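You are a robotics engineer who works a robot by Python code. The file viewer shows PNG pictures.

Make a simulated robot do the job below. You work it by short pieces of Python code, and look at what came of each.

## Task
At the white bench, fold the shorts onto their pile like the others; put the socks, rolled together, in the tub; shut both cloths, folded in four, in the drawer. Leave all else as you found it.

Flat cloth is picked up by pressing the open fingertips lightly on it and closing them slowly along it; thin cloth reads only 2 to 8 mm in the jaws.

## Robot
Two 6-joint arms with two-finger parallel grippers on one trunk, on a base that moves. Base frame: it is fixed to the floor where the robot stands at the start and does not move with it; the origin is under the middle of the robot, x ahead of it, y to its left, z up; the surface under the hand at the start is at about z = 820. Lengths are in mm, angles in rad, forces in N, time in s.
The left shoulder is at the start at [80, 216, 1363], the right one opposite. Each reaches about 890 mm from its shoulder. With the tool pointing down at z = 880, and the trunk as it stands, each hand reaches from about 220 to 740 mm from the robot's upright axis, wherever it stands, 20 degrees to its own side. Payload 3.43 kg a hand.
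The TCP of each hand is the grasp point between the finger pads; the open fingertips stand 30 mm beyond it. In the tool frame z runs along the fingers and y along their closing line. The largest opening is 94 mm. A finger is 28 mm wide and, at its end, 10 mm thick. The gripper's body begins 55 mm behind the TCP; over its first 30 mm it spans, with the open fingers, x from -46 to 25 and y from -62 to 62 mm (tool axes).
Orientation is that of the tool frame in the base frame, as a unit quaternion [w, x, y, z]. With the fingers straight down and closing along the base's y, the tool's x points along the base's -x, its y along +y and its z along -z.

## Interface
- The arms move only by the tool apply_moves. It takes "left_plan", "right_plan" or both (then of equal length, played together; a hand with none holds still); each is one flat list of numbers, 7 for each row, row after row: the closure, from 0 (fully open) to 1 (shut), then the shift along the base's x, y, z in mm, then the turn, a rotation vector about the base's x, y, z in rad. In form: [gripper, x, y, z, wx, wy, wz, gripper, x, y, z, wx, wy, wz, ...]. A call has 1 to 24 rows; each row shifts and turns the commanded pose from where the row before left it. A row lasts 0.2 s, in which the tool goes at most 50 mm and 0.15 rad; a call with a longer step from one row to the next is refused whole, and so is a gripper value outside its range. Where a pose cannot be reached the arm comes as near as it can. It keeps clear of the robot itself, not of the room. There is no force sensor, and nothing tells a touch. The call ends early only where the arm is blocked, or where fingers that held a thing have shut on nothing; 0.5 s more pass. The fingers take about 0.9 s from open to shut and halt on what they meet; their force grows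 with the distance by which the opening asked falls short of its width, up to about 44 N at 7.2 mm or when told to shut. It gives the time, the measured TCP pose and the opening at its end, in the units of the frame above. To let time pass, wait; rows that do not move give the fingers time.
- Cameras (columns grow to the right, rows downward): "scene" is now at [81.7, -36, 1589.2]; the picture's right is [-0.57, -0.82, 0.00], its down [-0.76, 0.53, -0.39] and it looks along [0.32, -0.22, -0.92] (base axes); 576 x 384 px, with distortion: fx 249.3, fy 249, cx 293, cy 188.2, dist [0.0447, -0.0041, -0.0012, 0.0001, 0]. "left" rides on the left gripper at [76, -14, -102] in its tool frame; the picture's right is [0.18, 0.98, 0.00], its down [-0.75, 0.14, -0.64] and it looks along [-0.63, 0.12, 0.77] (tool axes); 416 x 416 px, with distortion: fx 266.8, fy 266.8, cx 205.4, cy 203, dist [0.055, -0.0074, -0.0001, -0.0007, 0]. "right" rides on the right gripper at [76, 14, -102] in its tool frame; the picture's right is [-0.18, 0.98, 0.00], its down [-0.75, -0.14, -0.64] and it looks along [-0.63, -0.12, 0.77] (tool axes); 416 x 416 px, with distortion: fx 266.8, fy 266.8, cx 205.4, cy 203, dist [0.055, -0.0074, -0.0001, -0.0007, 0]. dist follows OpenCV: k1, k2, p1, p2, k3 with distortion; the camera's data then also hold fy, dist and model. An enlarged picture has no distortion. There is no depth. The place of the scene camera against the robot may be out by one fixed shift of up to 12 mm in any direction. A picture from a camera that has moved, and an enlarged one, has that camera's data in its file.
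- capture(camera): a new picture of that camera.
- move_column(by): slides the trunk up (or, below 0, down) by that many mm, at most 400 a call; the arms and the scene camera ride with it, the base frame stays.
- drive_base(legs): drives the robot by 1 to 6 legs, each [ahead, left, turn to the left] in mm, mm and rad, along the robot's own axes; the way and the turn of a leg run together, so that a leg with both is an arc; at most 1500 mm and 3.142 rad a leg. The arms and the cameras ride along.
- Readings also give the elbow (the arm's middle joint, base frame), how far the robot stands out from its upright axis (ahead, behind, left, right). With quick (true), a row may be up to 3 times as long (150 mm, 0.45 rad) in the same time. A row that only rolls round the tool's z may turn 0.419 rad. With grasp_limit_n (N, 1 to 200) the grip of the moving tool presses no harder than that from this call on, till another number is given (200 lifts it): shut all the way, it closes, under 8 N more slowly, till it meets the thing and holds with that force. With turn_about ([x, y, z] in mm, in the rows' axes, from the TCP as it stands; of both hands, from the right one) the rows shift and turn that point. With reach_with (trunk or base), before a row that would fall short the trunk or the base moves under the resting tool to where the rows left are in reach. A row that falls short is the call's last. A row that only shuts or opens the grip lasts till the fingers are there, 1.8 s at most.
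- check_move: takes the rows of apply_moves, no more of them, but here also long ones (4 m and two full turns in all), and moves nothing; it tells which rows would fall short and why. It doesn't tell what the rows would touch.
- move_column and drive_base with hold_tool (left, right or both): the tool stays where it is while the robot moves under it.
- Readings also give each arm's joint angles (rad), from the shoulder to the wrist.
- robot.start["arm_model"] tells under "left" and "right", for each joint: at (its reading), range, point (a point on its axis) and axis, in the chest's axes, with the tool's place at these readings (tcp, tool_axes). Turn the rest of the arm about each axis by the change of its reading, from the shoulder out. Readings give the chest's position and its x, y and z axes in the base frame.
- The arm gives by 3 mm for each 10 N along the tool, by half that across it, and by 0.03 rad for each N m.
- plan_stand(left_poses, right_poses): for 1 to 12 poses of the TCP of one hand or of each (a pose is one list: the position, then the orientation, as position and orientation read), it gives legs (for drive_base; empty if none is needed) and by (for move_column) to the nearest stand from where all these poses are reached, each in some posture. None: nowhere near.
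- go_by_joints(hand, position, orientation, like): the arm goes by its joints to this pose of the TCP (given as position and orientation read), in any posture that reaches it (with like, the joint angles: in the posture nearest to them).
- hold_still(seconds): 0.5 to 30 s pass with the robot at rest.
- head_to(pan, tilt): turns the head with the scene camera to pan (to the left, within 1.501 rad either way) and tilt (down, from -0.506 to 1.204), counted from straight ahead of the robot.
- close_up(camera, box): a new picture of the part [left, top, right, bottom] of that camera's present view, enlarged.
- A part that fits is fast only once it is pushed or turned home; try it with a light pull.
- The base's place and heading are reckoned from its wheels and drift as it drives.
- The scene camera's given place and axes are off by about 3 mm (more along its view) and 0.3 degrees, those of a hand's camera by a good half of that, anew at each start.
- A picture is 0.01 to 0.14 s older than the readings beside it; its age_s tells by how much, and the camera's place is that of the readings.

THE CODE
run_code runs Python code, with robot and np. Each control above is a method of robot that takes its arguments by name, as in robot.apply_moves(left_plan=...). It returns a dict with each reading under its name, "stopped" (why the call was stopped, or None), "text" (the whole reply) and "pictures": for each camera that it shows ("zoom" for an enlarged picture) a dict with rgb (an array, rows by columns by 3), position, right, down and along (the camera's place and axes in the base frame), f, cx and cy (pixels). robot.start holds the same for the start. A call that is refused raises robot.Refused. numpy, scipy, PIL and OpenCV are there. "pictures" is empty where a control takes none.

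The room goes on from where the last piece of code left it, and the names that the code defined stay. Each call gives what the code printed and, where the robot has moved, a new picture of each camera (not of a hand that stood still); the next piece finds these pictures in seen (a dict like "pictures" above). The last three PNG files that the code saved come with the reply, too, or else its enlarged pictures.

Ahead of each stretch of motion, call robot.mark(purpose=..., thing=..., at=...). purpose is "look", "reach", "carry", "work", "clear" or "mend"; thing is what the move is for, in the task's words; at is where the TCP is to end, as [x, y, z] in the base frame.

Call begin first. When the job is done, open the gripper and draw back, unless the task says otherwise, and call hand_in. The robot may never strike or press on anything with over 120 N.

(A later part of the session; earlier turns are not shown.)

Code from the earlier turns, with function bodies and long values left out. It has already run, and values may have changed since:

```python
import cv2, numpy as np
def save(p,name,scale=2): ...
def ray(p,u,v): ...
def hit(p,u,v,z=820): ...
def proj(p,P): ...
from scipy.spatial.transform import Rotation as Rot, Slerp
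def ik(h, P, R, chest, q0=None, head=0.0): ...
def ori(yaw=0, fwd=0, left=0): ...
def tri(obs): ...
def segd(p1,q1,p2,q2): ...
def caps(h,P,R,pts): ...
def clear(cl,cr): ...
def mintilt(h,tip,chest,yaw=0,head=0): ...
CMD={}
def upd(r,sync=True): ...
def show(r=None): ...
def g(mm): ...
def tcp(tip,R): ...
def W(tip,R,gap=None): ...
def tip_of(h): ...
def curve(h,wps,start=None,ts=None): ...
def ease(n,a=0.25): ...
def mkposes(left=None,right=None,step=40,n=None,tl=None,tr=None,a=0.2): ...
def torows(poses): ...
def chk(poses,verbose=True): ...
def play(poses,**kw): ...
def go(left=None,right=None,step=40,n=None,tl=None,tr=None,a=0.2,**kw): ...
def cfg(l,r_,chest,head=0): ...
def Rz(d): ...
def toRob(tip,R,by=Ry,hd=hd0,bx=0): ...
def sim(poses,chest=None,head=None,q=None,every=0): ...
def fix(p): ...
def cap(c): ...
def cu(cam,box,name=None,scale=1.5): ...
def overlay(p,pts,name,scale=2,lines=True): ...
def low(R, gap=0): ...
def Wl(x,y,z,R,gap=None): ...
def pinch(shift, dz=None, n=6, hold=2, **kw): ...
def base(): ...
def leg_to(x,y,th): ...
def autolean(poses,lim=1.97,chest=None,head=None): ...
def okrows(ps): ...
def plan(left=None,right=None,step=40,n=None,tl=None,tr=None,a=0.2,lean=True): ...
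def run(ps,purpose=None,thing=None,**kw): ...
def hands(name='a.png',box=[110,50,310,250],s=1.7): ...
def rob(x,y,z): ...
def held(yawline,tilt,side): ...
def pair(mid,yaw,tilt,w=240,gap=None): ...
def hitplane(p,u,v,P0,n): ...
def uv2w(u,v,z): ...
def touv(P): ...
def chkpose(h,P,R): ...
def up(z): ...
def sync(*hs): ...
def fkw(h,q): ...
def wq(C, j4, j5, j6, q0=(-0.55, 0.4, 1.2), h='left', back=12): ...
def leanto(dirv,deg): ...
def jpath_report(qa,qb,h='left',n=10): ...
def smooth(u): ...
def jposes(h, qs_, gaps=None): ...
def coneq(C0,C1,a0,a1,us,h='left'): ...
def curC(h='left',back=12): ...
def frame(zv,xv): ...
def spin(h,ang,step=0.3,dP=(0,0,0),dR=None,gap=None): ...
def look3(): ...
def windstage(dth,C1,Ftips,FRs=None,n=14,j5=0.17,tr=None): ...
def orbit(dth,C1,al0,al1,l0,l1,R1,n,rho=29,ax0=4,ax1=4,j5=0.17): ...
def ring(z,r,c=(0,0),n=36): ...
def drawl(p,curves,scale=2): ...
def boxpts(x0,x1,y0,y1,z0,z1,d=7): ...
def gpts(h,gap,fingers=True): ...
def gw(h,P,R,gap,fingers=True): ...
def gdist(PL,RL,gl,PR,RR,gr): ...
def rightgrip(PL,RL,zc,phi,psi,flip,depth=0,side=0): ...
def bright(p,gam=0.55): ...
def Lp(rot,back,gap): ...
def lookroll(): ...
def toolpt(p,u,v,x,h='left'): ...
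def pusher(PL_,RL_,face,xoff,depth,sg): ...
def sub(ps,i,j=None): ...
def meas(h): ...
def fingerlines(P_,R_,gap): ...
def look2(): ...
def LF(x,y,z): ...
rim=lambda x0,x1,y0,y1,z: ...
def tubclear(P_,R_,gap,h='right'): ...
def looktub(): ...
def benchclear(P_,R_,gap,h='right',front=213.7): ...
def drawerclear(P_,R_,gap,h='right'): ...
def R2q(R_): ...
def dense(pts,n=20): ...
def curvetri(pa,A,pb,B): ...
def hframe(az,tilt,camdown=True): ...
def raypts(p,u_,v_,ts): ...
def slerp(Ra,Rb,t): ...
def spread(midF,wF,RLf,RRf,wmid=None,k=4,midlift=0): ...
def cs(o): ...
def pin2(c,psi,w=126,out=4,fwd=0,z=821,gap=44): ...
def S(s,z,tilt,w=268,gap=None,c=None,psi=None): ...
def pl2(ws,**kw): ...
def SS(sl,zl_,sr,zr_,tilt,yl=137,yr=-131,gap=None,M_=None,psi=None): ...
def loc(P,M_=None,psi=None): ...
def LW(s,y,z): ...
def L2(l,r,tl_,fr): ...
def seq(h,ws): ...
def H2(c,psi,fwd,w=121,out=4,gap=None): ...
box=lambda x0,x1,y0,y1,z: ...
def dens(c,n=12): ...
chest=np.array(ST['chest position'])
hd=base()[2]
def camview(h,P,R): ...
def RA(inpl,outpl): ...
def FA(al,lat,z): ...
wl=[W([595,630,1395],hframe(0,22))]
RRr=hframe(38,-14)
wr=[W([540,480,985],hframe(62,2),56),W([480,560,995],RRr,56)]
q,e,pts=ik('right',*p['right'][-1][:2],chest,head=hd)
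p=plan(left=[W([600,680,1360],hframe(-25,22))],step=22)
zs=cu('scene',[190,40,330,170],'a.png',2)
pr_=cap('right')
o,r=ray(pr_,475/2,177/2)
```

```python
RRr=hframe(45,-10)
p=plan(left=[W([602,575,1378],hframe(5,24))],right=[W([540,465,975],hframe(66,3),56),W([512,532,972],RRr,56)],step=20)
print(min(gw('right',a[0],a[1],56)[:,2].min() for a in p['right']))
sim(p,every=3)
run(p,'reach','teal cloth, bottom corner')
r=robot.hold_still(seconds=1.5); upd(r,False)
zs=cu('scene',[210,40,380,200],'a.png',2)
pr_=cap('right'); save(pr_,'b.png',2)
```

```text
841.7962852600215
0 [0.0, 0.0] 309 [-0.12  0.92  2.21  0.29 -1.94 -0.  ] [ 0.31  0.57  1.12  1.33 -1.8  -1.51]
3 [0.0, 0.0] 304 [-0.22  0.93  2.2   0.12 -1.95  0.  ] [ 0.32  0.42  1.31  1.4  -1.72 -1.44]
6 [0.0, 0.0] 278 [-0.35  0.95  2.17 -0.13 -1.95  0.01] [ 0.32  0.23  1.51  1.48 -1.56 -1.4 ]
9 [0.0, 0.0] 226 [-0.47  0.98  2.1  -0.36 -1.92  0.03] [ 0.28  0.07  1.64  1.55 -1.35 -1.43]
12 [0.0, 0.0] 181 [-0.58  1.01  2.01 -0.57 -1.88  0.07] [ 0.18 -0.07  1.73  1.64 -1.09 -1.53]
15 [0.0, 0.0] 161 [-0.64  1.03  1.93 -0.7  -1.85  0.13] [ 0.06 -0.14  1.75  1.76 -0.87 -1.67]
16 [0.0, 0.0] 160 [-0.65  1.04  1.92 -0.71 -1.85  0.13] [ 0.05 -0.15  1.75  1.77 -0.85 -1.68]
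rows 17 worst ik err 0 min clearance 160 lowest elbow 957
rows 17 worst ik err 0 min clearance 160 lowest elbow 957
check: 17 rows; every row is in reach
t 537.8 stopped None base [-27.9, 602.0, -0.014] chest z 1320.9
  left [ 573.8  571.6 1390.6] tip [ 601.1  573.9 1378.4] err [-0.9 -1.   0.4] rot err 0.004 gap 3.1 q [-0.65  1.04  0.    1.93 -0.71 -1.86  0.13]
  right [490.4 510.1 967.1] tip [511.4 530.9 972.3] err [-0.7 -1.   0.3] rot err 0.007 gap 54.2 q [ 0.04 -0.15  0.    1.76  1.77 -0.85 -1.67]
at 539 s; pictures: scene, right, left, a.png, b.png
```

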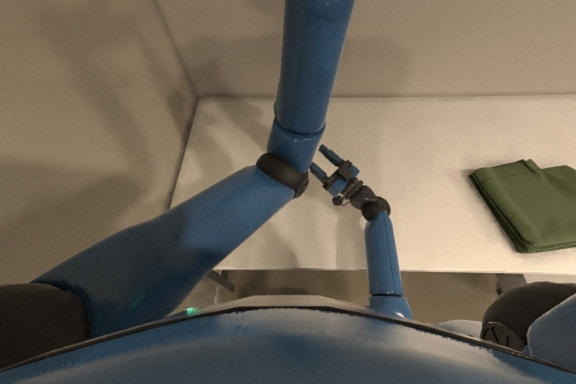

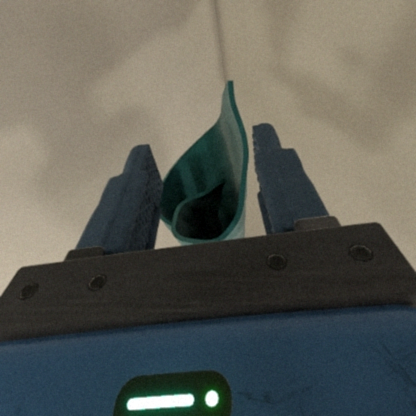

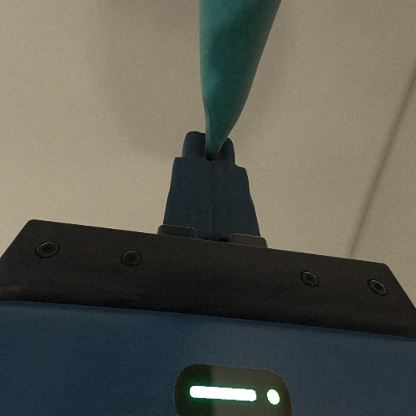

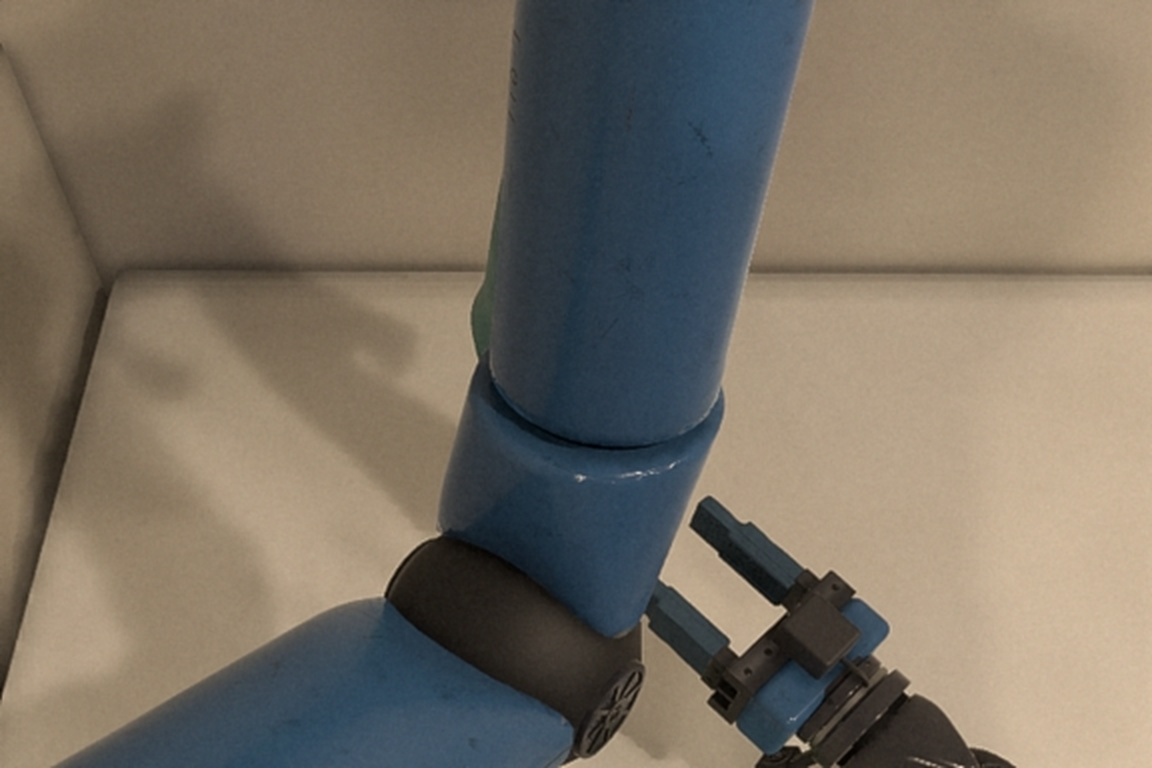

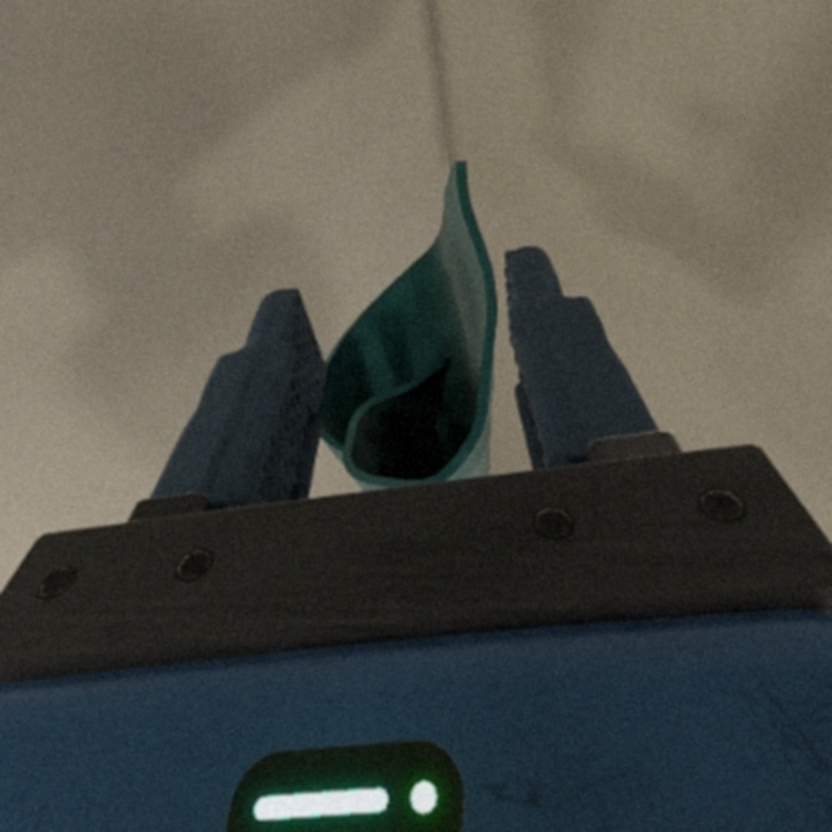

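```python
zr1=cu('right',[190,55,270,135],'b.png',2)
for z in(968,973,978): 
    X=hit(pr_,461/2,162/2,z); P,R=meas('right'); print(X.round(1),(R.T@(X-P)).round(1))
```

```text
[548.2 598.5 968. ] [ 16.5  21.8 102.1]
[555.1 605.9 973. ] [ 13.3  22.2 113. ]
[562.  613.3 978. ] [ 10.2  22.6 123.8]
at 539 s; pictures: b.png
```

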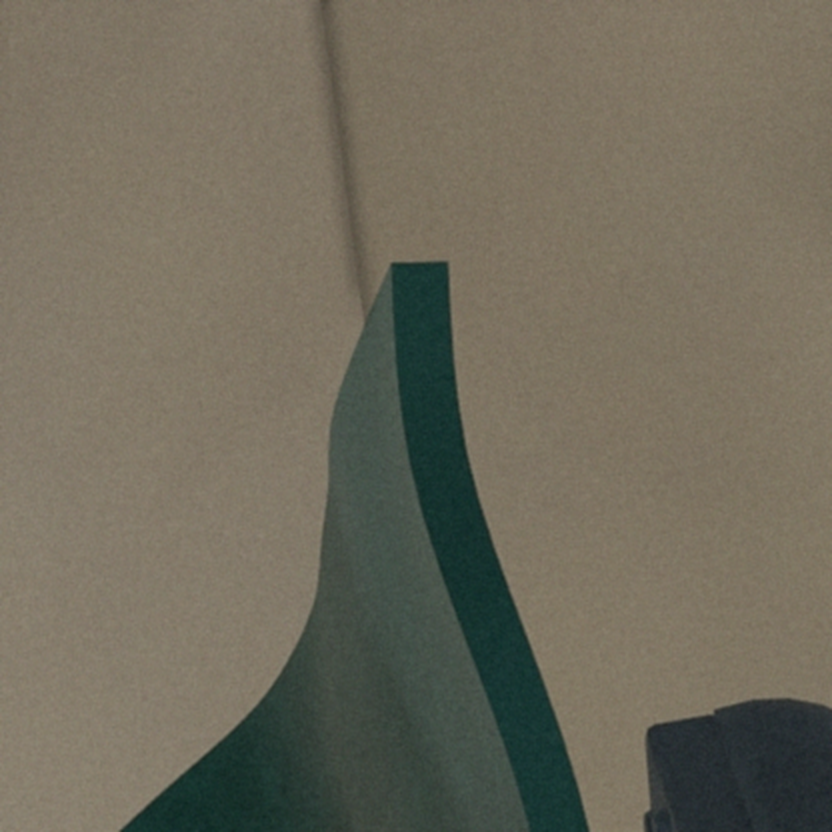

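```python
G0=hit(pr_,461/2,162/2,973); RRr=hframe(47,-12)
def at_tool(X,R,v,gap=None): return (np.array(X)-R@np.array(v,float),R,gap)
p=plan(right=[at_tool(G0,RRr,[9,2,62],50),at_tool(G0,RRr,[8,0,24],44)],step=20)
print(min(gw('right',a[0],a[1],56)[:,2].min() for a in p['right']))
run(p,'reach','teal cloth, bottom corner')
zr2=cu('right',[130,80,290,240],'b.png',2)
```

```text
840.1432666336141
rows 6 worst ik err 0 min clearance 152 lowest elbow 957
check: 6 rows; every row is in reach
t 541.0 stopped None base [-27.9, 602.0, -0.014] chest z 1320.9
  left [ 573.6  571.6 1390.6] tip [ 600.9  573.9 1378.4] err [-1.1 -1.   0.4] rot err 0.004 gap 3.1 q [-0.65  1.03  0.    1.93 -0.7  -1.86  0.13]
  right [537.4 587.2 976.1] tip [557.3 608.7 982.3] err [-0.5 -0.3  0.3] rot err 0.007 gap 44.9 q [-0.17  0.01  0.    1.6   1.86 -0.69 -1.78]
at 541 s; pictures: scene, right, b.png
```

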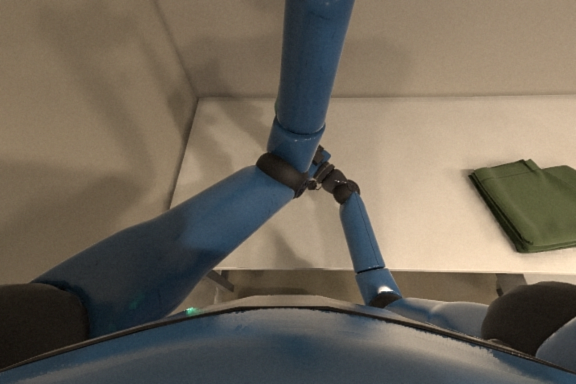

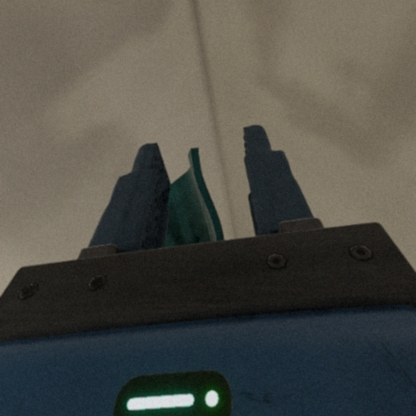

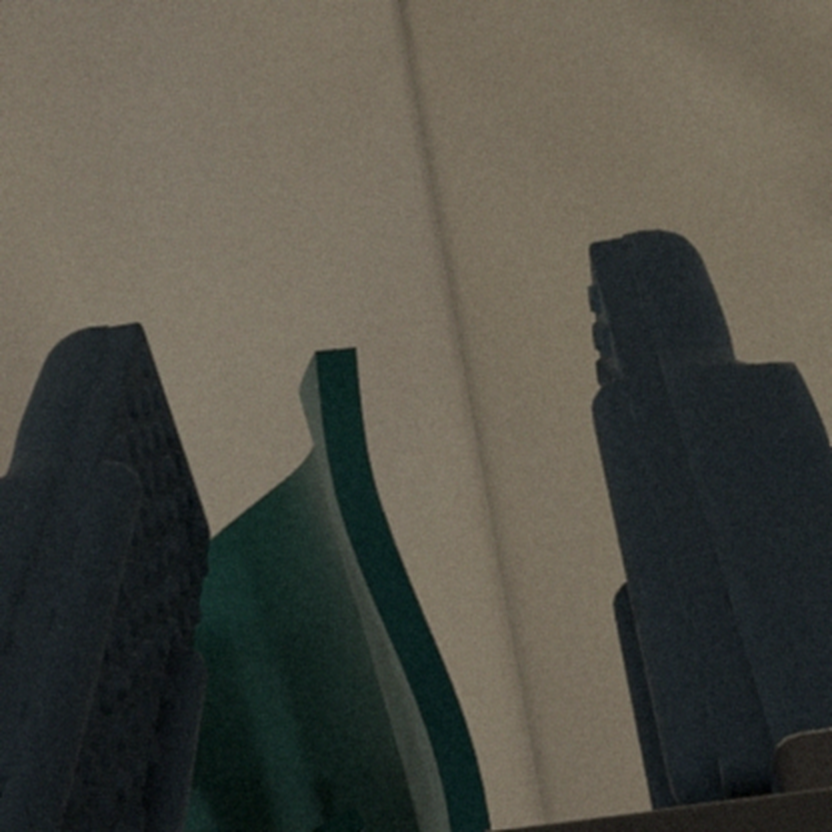

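```python
G1,res=tri([(zr1,420/2,263/2),(zr2,336/2,350/2)]); P,R=meas('right'); print(G1.round(1),res,(R.T@(G1-P)).round(1))
def camview2(z): return z
print('scale: thickness px',(448-392)/zr1['f']/2*(np.array(zr1['along'])@(G1-zr1['position'])),(356-317)/zr2['f']/2*(np.array(zr2['along'])@(G1-zr2['position'])))
```

```text
[554.6 603.1 970.4] [1.8260939457178251, 1.8260939457177547] [10.4 -1.8 21.6]
scale: thickness px 4.037330901817666 3.8920838222157608
at 541 s; pictures: none, as the robot has not moved
```

```python
P,R=CMD['right']; P2=P+R@np.array([-3,-1,11.])
p={'right':[(P+(P2-P)*0.5,R,g(40)),(P2,R,g(32)),(P2,R,g(20)),(P2,R,g(9)),(P2,R,1.0),(P2,R,1.0),(P2,R,1.0)]}
play(p); show()
zr2=cu('right',[130,80,290,240],'b.png',2)
```

```text
t 548.3 stopped None base [-27.9, 602.0, -0.014] chest z 1320.9
  left [ 573.8  571.6 1390.5] tip [ 601.1  573.9 1378.3] err [-0.9 -1.   0.3] rot err 0.004 gap 3.1 q [-0.65  1.03  0.    1.93 -0.7  -1.86  0.13]
  right [545.2 593.3 981.2] tip [565.1 614.8 987.6] err [-0.4 -0.9  0.1] rot err 0.007 gap 6.9 q [-0.18  0.03  0.    1.59  1.86 -0.67 -1.77]
at 548 s; pictures: scene, right, b.png
```

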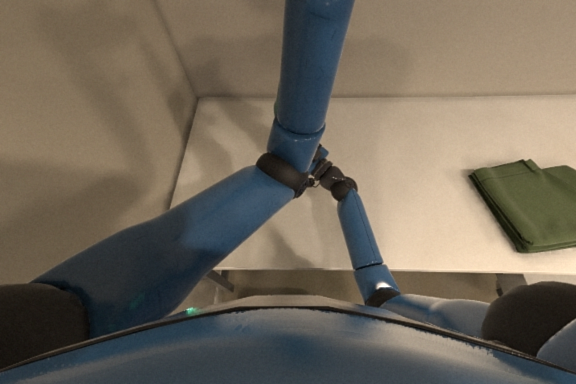

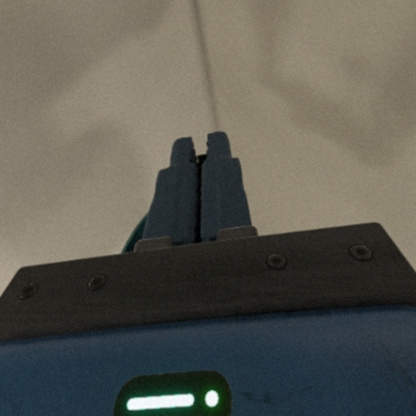

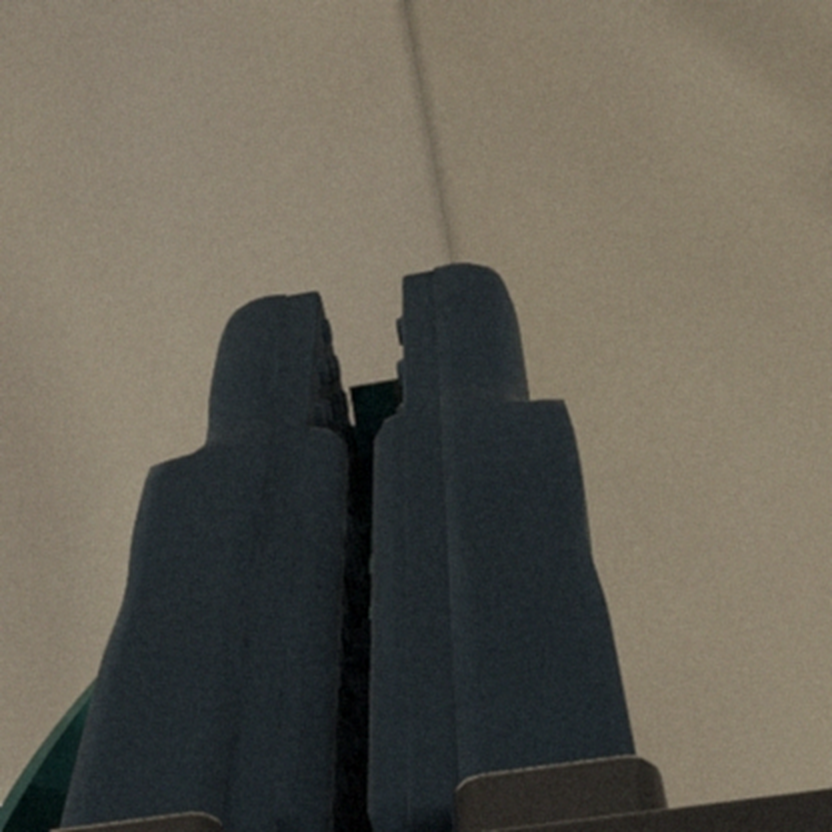

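```python
def rollz(R,deg): return R@Rot.from_rotvec([0,0,np.radians(deg)]).as_matrix()
RRend=Rz(20)@ori(112,60)
RLend=rollz(hframe(-40,20),-30)
print('left x axis',RLend[:,0].round(2),'right -x',(-RRend[:,0]).round(2))
RL0,RR0=CMD['left'][1],CMD['right'][1]
tls=[[600,660,1345],[600,735,1265],[600,765,1165],[600,745,1075]]
trs=[[578,535,1015],[590,465,1075],[600,440,1160],[600,450,1240]]
wl=[W(t,slerp(RL0,RLend,(i+1)/4)) for i,t in enumerate(tls)]
wr=[W(t,slerp(RR0,RRend,(i+1)/4)) for i,t in enumerate(trs)]
p=plan(left=wl,right=wr,tl=[.25,.5,.75,1],tr=[.25,.5,.75,1],step=30)
sim(p,every=2); chk(p)
print([round(np.linalg.norm((a[0]+30*a[1][:,2])-(b[0]+30*b[1][:,2]))) for a,b in zip(p['left'],p['right'])])
print(max(gw('left',a[0],a[1],4)[:,1].max() for a in p['left']))
```

```text
left x axis [-0.55 -0.19 -0.81] right -x [-0.49  0.81 -0.32]
0 [0.0, 0.0] 152 [-0.64  1.03  1.93 -0.7  -1.86  0.13] [-0.18  0.03  1.59  1.84 -0.67 -1.76]
2 [0.0, 0.0] 150 [-0.61  1.02  1.97 -0.65 -1.88  0.12] [-0.14  0.03  1.62  1.74 -0.71 -1.72]
4 [0.0, 0.0] 152 [-0.54  0.99  2.05 -0.53 -1.92  0.11] [-0.06  0.04  1.68  1.58 -0.8  -1.66]
6 [0.0, 0.0] 169 [-0.43  0.94  2.14 -0.36 -1.95  0.13] [ 0.02  0.06  1.76  1.4  -0.92 -1.62]
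8 [0.0, 0.0] 207 [-0.31  0.88  2.21 -0.17 -1.97  0.17] [ 0.1   0.1   1.83  1.26 -1.04 -1.62]
10 [0.0, 0.0] 263 [-0.18  0.79  2.27  0.03 -1.93  0.21] [ 0.16  0.15  1.9   1.14 -1.17 -1.63]
12 [0.0, 0.0] 303 [-0.06  0.69  2.3   0.21 -1.85  0.22] [ 0.2   0.21  1.97  1.03 -1.29 -1.65]
14 [0.0, 0.0] 296 [ 0.03  0.58  2.3   0.36 -1.75  0.21] [ 0.2   0.28  2.04  0.92 -1.4  -1.68]
16 [0.0, 0.0] 295 [ 0.11  0.47  2.28  0.49 -1.64  0.16] [ 0.19  0.37  2.1   0.81 -1.51 -1.72]
18 [0.0, 0.0] 297 [ 0.16  0.38  2.23  0.6  -1.54  0.09] [ 0.16  0.45  2.15  0.69 -1.62 -1.77]
20 [0.0, 0.0] 297 [ 0.19  0.31  2.17  0.7  -1.46  0.01] [ 0.11  0.53  2.2   0.57 -1.73 -1.85]
22 [0.0, 0.0] 298 [ 0.2   0.26  2.11  0.78 -1.39 -0.06] [ 0.06  0.6   2.23  0.44 -1.81 -1.95]
24 [0.0, 0.0] 298 [ 0.2   0.24  2.06  0.82 -1.35 -0.11] [ 0.02  0.65  2.24  0.36 -1.86 -2.02]
26 [0.0, 0.0] 298 [ 0.2   0.23  2.05  0.84 -1.34 -0.12] [ 0.    0.66  2.25  0.33 -1.87 -2.04]
rows 27 worst ik err 0 min clearance 150 lowest elbow 960
check: 27 rows; every row is in reach
[394, 392, 388, 383, 375, 367, 360, 354, 349, 344, 339, 336, 332, 328, 325, 323, 324, 325, 325, 326, 328, 331, 333, 335, 337, 338, 338]
929.2402830625083
at 548 s; pictures: scene
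```

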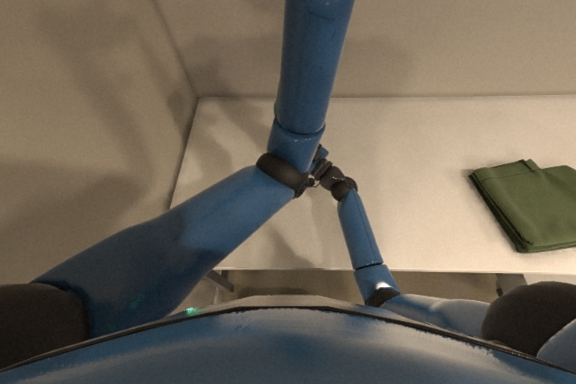

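```python
run(p,'work','teal cloth, opening it')
zs=cu('scene',[190,10,400,200],'a.png',2)
```

```text
rows 27 worst ik err 0 min clearance 150 lowest elbow 960
check: 27 rows; every row is in reach
t 554.7 stopped None base [-27.9, 602.0, -0.014] chest z 1320.9
  left [ 577.5  762.8 1085.8] tip [ 599.2  744.8 1075.5] err [-0.9 -0.3  0.5] rot err 0.005 gap 3.1 q [ 0.2   0.23  0.    2.06  0.83 -1.34 -0.11]
  right [ 575.   440.8 1254.8] tip [ 599.4  449.7 1239.8] err [-0.6 -0.3 -0.2] rot err 0.002 gap 6.1 q [-0.    0.66  0.    2.25  0.33 -1.87 -2.04]
at 555 s; pictures: scene, right, left, a.png
```

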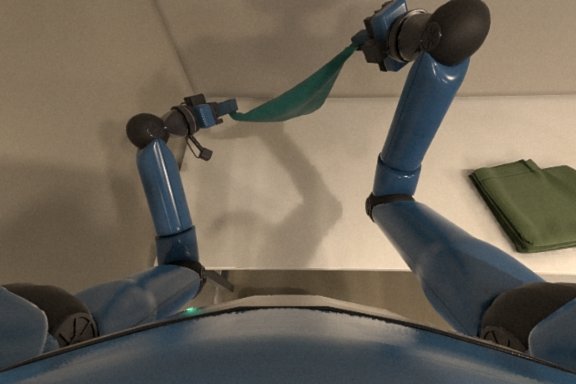

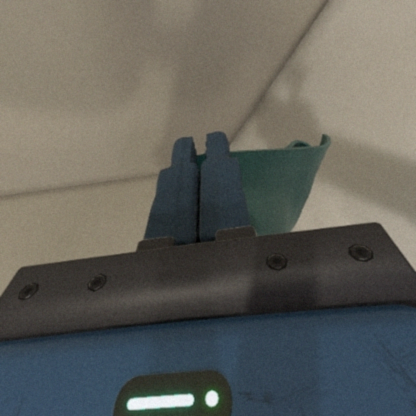

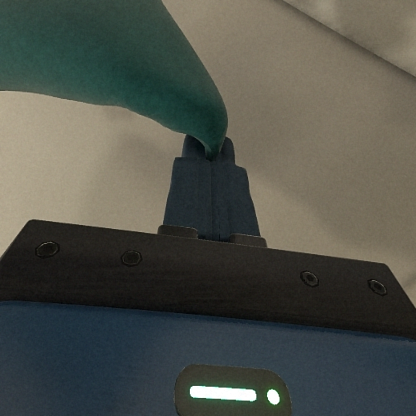

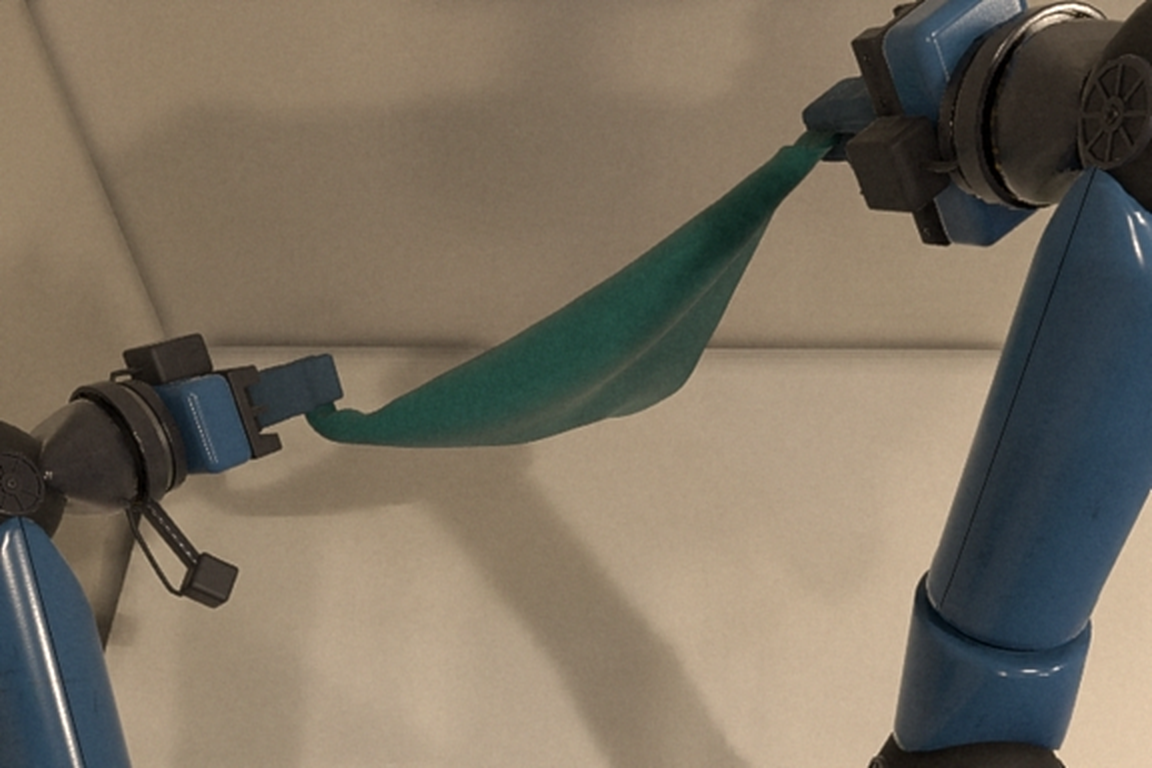

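```python
p=plan(left=[W([600,728,1060],slerp(CMD['left'][1],hframe(-80,15),0.2),40),W([602,655,1000],hframe(-80,15),56)],step=20)
p['left']=[(CMD['left'][0],CMD['left'][1],g(14))]+[(a[0],a[1],min(a[2],g(24))) for a in p['left']]
print(max(gw('left',a[0],a[1],56)[:,1].max() for a in p['left']))
run(p,'reach','teal cloth, neighbouring corner')
r=robot.hold_still(seconds=2); upd(r,False)
zs=cu('scene',[240,20,420,200],'a.png',2)
pl_=cap('left'); save(pl_,'b.png',2); pr_=cap('right'); save(pr_,'c.png',2)
```

```text
927.7701071455635
rows 21 worst ik err 0 min clearance 288 lowest elbow 977
check: 21 rows; every row is in reach
t 560.9 stopped None base [-27.9, 602.0, -0.014] chest z 1320.9
  left [ 596.3  683.  1008.6] tip [ 601.2  654.4 1000.8] err [-0.7 -0.5  0.8] rot err 0.005 gap 55.0 q [ 0.14  0.46  0.    1.38  1.3  -1.59 -1.3 ]
  right [ 575.1  440.6 1254.6] tip [ 599.5  449.5 1239.6] err [-0.5 -0.5 -0.4] rot err 0.002 gap 6.1 q [-0.    0.66  0.    2.25  0.33 -1.87 -2.04]
at 564 s; pictures: scene, left, a.png, b.png, c.png
```

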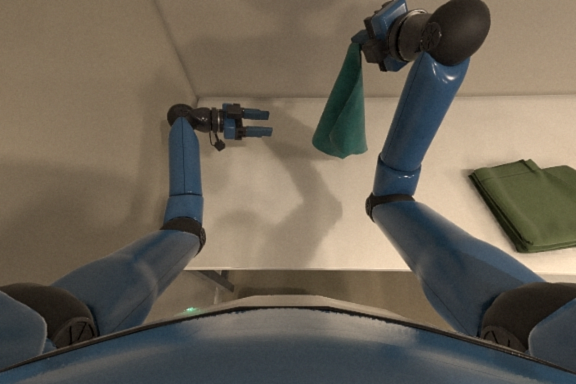

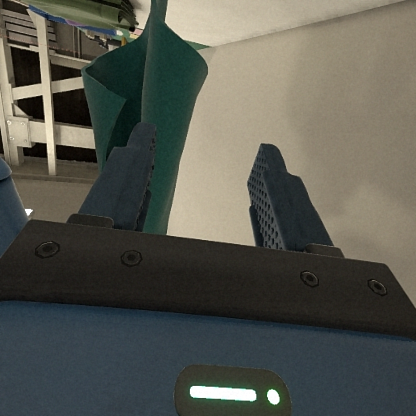

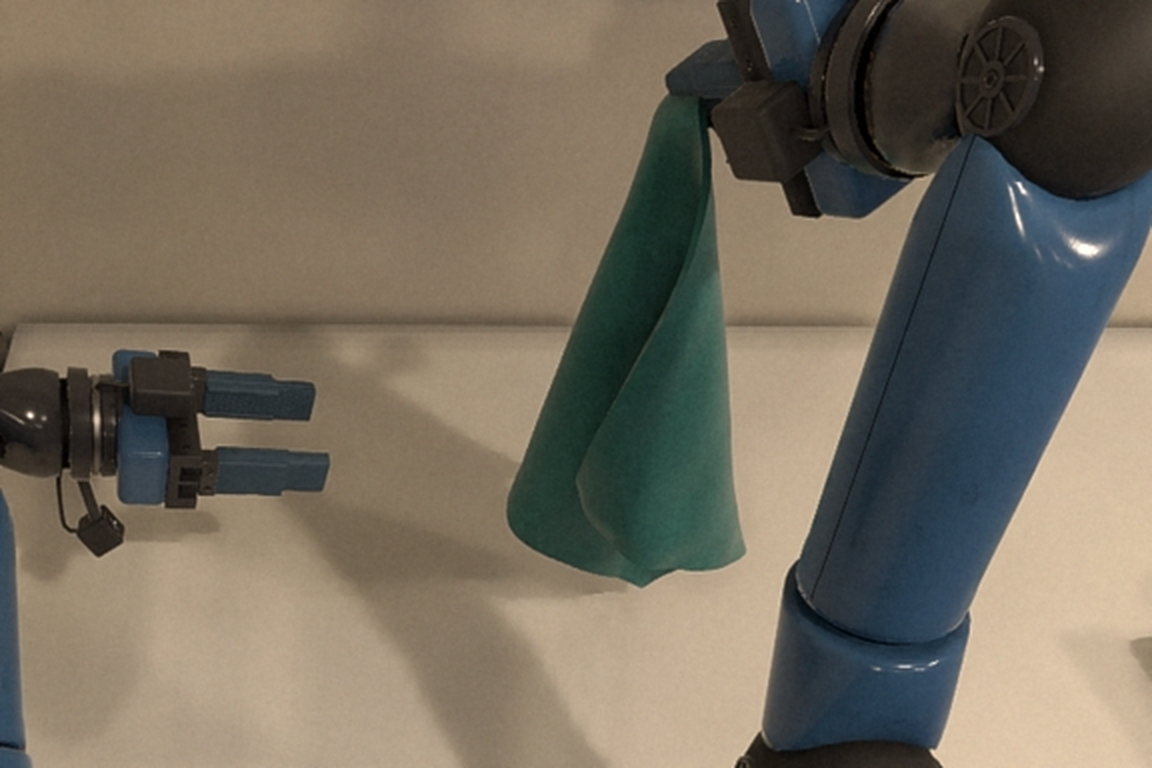

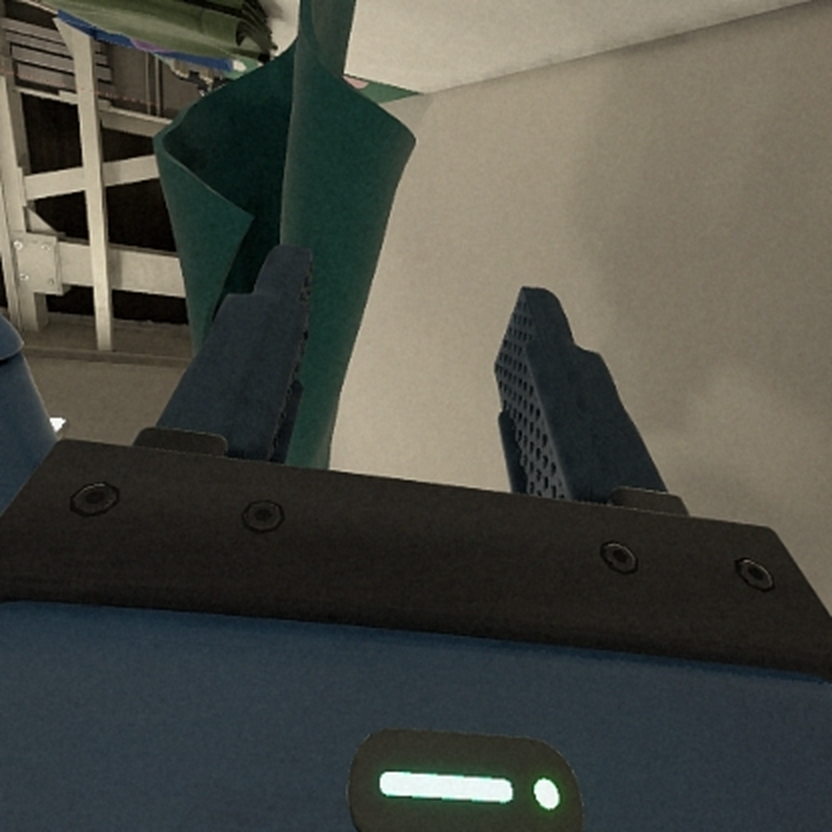

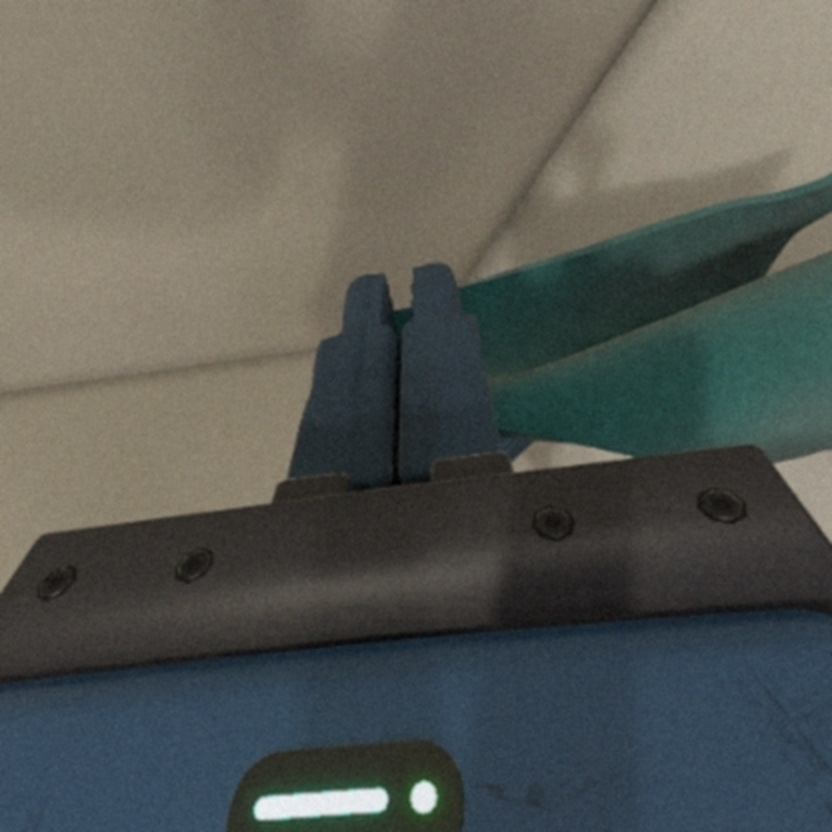

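```python
zs=cu('scene',[305,95,380,170],'a.png',2)
zl=cu('left',[65,10,225,170],'b.png',2)
```

```text
at 567 s; pictures: a.png, b.png
```

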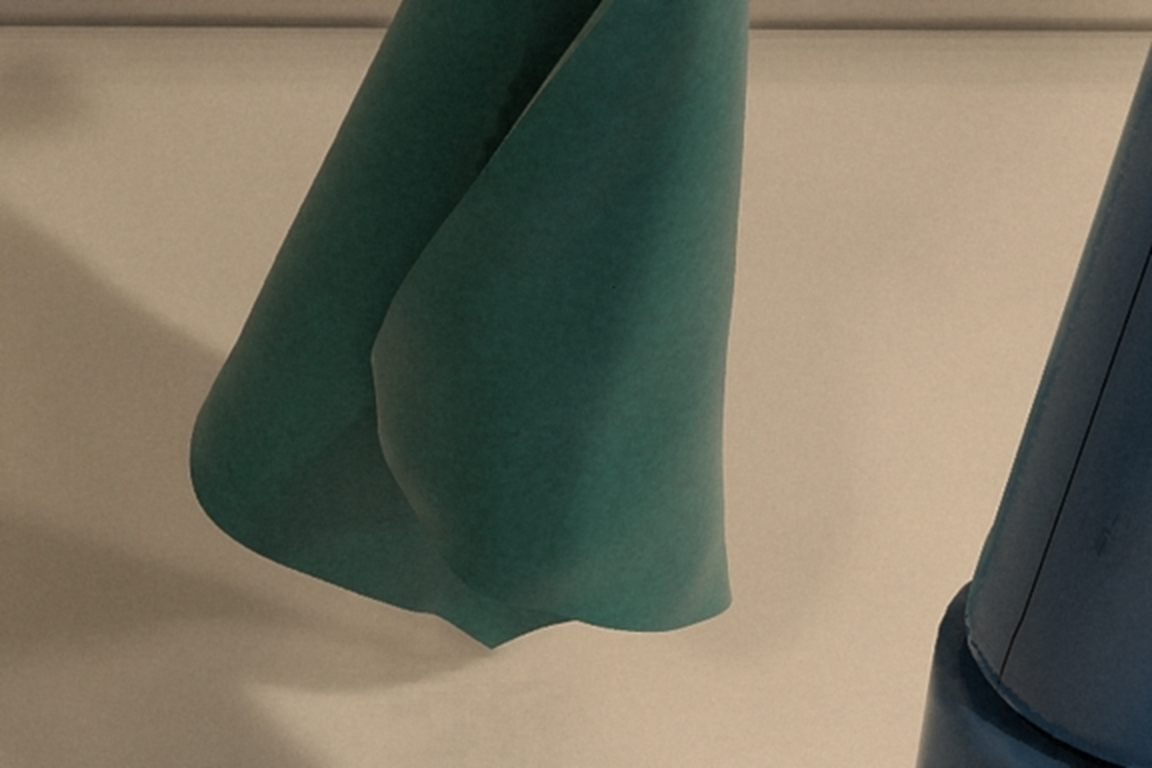

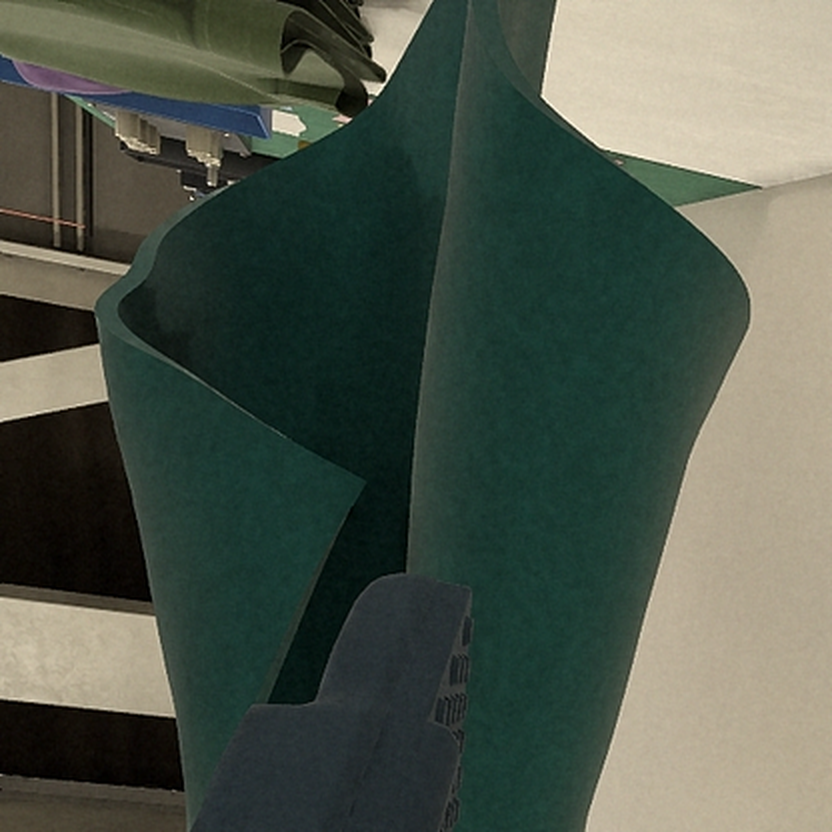

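```python
E2,res=tri([(zs,371/2,358/2),(zl,366/2,483/2)]); print(E2.round(1),res,np.linalg.norm(E2-tip_of('right')))
print('lower edge'); cs(curvetri(zl,np.array([(330,462),(280,435),(230,402),(170,365),(125,335)])/2,zs,np.array([(371,358),(377,400),(383,445),(415,510),(450,570),(500,598),(575,620),(660,631),(728,610)])/2))
print('side edge'); cs(curvetri(zl,np.array([(345,525),(320,580),(295,640),(272,695)])/2,zs,np.array([(371,358),(392,300),(430,245),(485,170),(540,90),(603,0)])/2))
print('lobe lower edge'); cs(curvetri(zs,np.array([(192,470),(205,510),(250,550),(330,582),(420,612)])/2,zl,np.array([(748,300),(720,250),(660,195),(600,148),(545,105),(500,55),(485,0)])/2))
```

```text
[ 564.2  498.  1000.1] [4.424472022839908, 4.424472022839623] 247.2314516284861
lower edge
[554. 496. 995.] 0.1
[544. 495. 991.] 0.0
[535. 491. 987.] 0.2
[523. 485. 983.] 0.0
[515. 480. 979.] 0.1
side edge
[ 560.  499. 1007.] 2.8
[ 554.  501. 1017.] 0.6
[ 549.  501. 1029.] 0.1
[ 545.  500. 1041.] 0.0
lobe lower edge
[586. 545. 934.] 0.1
[576. 542. 927.] 0.0
[572. 527. 917.] 2.7
[569. 501. 910.] 7.0
[568. 472. 903.] 11.1
at 567 s; pictures: none, as the robot has not moved
```

```python
p=plan(right=[W([605,460,1238],Rz(50)@ori(143,58))],n=10)
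robot.mark(purpose='work',thing='teal cloth, turning its corner to the left hand',at=[round(float(x)) for x in p['right'][-1][0]])
run(p)
r=robot.hold_still(seconds=2); upd(r,False)
zs=cu('scene',[290,70,390,180],'a.png',2)
zl=cu('left',[45,0,255,210],'b.png',2)
```

```text
rows 10 worst ik err 0 min clearance 282 lowest elbow 1014
check: 10 rows; every row is in reach
t 569.3 stopped None base [-27.9, 602.0, -0.014] chest z 1320.9
  left [ 596.4  682.8 1008.4] tip [ 601.4  654.3 1000.6] err [-0.6 -0.7  0.6] rot err 0.003 gap 55.0 q [ 0.14  0.46  0.    1.38  1.3  -1.59 -1.3 ]
  right [ 588.2  440.  1253.7] tip [ 604.6  459.5 1237.9] err [-0.4 -0.5 -0.2] rot err 0.003 gap 2.7 q [ 0.16  0.76  0.    1.97  0.89 -1.9  -2.87]
at 572 s; pictures: scene, right, a.png, b.png
```

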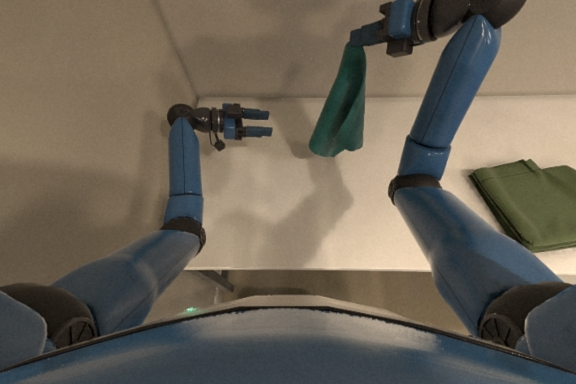

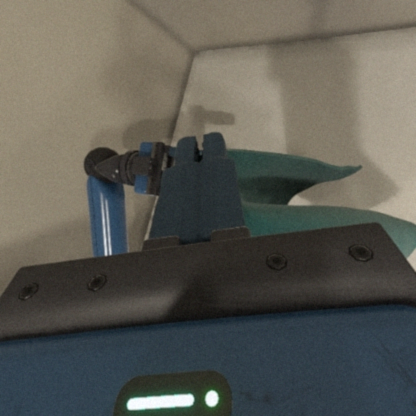

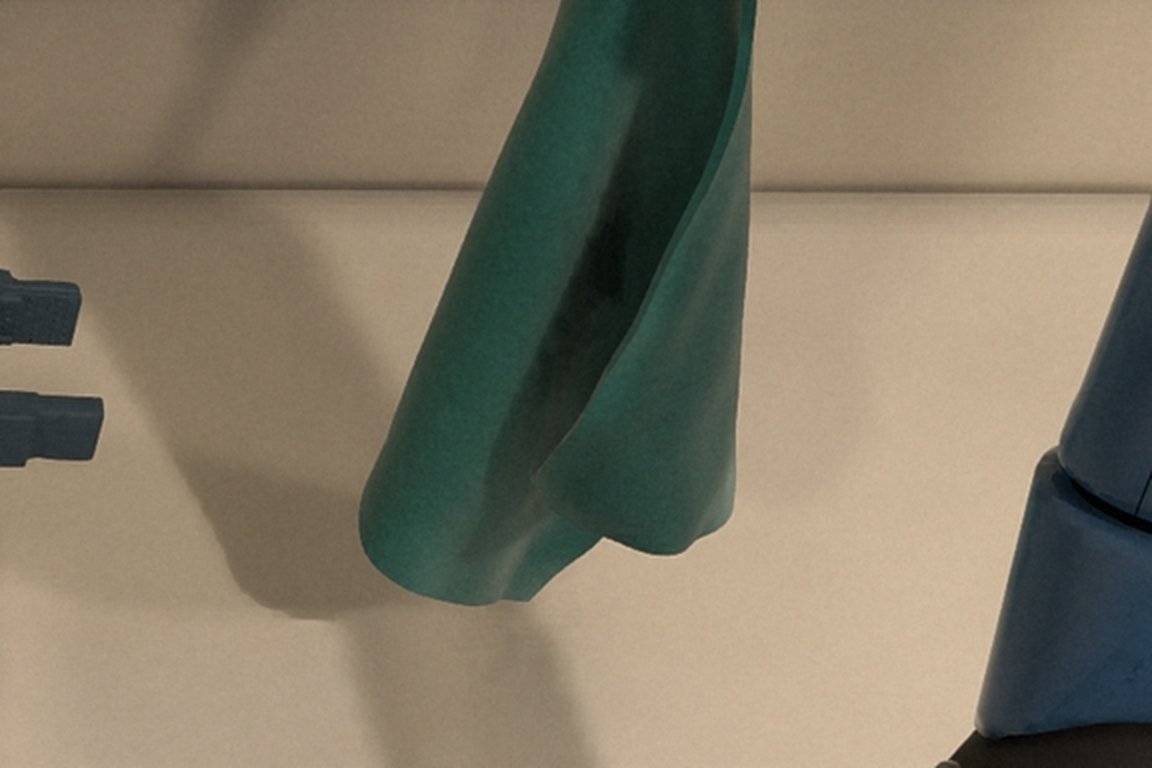

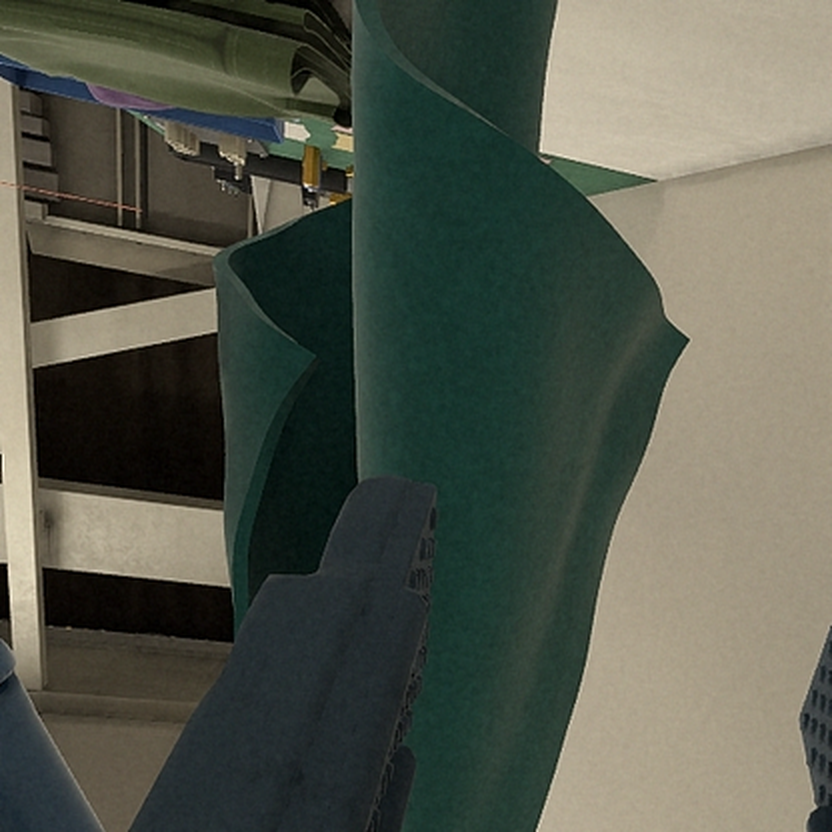

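```python
E2,res=tri([(zs,531/2,476/2),(zl,316/2,356/2)]); print(E2.round(1),res,np.linalg.norm(E2-tip_of('right')))
print('lower edge'); cs(curvetri(zl,np.array([(297,343),(275,325),(255,303),(238,278),(228,257)])/2,zs,np.array([(531,476),(542,497),(556,513),(600,537),(640,551),(672,554),(695,541),(725,525),(734,505)])/2))
print('side edge'); cs(curvetri(zl,np.array([(297,385),(278,425),(262,470),(250,520),(242,580)])/2,zs,np.array([(531,476),(565,440),(600,380),(640,310),(680,230),(720,140),(742,50)])/2))
print('lobe lower edge'); cs(curvetri(zl,np.array([(365,10),(390,52),(450,98),(540,160),(600,215),(655,280)])/2,zs,np.array([(360,500),(362,545),(385,578),(430,598),(480,605),(528,601)])/2))
pr_=cap('right'); print('other corner',tri([(zl,690/2,340/2),(pr_,362,167)]))
```

```text
[548.8 466.2 988.9] [0.9593363740699482, 0.9593363740698164] 255.48879925309566
lower edge
[544. 464. 987.] 0.0
[538. 460. 984.] 0.0
[527. 387. 983.] 0.0
[526. 437. 975.] 0.0
[520. 408. 970.] 0.1
side edge
[545. 464. 998.] 0.1
[ 540.  462. 1010.] 0.0
[ 536.  459. 1024.] 0.2
[ 533.  457. 1039.] 0.1
[ 531.  453. 1059.] 0.2
lobe lower edge
[557. 525. 917.] 0.1
[563. 531. 924.] 0.1
[575. 532. 930.] 0.1
[591. 532. 933.] 5.9
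[599. 533. 936.] 13.9
[606. 536. 941.] 22.8
other corner (array([659.97423953, 440.90862472, 967.38032005]), [1.4150906821830307, 1.4150906821832578])
at 574 s; pictures: none, as the robot has not moved
```

```python
for v in(200,350,480):
    o,r=ray(zl,355/2,v/2); print([(o+r*(y-o[1])/r[1]).round() for y in(490,505,520)])
for u,v in((362,500),(400,400),(440,300)):
    o,r=ray(zs,u/2,v/2); print([(o+r*(x-o[0])/r[0]).round() for x in(575,590)])
```

```text
[array([557., 490., 950.]), array([558., 505., 951.]), array([558., 520., 952.])]
[array([560., 490., 984.]), array([560., 505., 983.]), array([560., 520., 982.])]
[array([ 562.,  490., 1017.]), array([ 562.,  505., 1014.]), array([ 562.,  520., 1012.])]
[array([575., 532., 943.]), array([590., 531., 925.])]
[array([ 575.,  520., 1005.]), array([590., 518., 990.])]
[array([ 575.,  509., 1060.]), array([ 590.,  506., 1046.])]
at 574 s; pictures: none, as the robot has not moved
```

```python
RL=hframe(-78,15)
tipF=np.array([542.5,437,991]); d=RL[:,2]
p=plan(left=[W([540,590,1018],RL,48),W(tipF-d*85,RL,42),W(tipF-d*40,RL,40),W(tipF,RL,40)],step=24)
run(p,'reach','teal cloth, neighbouring corner')
zs=cu('scene',[290,90,380,180],'a.png',2)
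zl=cu('left',[110,50,310,250],'b.png',2)
```

```text
rows 14 worst ik err 0 min clearance 155 lowest elbow 979
check: 14 rows; every row is in reach
t 579.2 stopped None base [-27.9, 602.0, -0.014] chest z 1320.9
  left [535.5 464.9 999.5] tip [541.5 436.6 991.6] err [-1.  -0.4  0.7] rot err 0.004 gap 39.1 q [-0.33  0.34  0.    1.55  1.11 -1.16 -1.08]
  right [ 588.4  440.1 1253.4] tip [ 604.8  459.6 1237.6] err [-0.2 -0.4 -0.5] rot err 0.004 gap 2.7 q [ 0.16  0.76  0.    1.97  0.89 -1.9  -2.87]
at 580 s; pictures: scene, left, a.png, b.png
```

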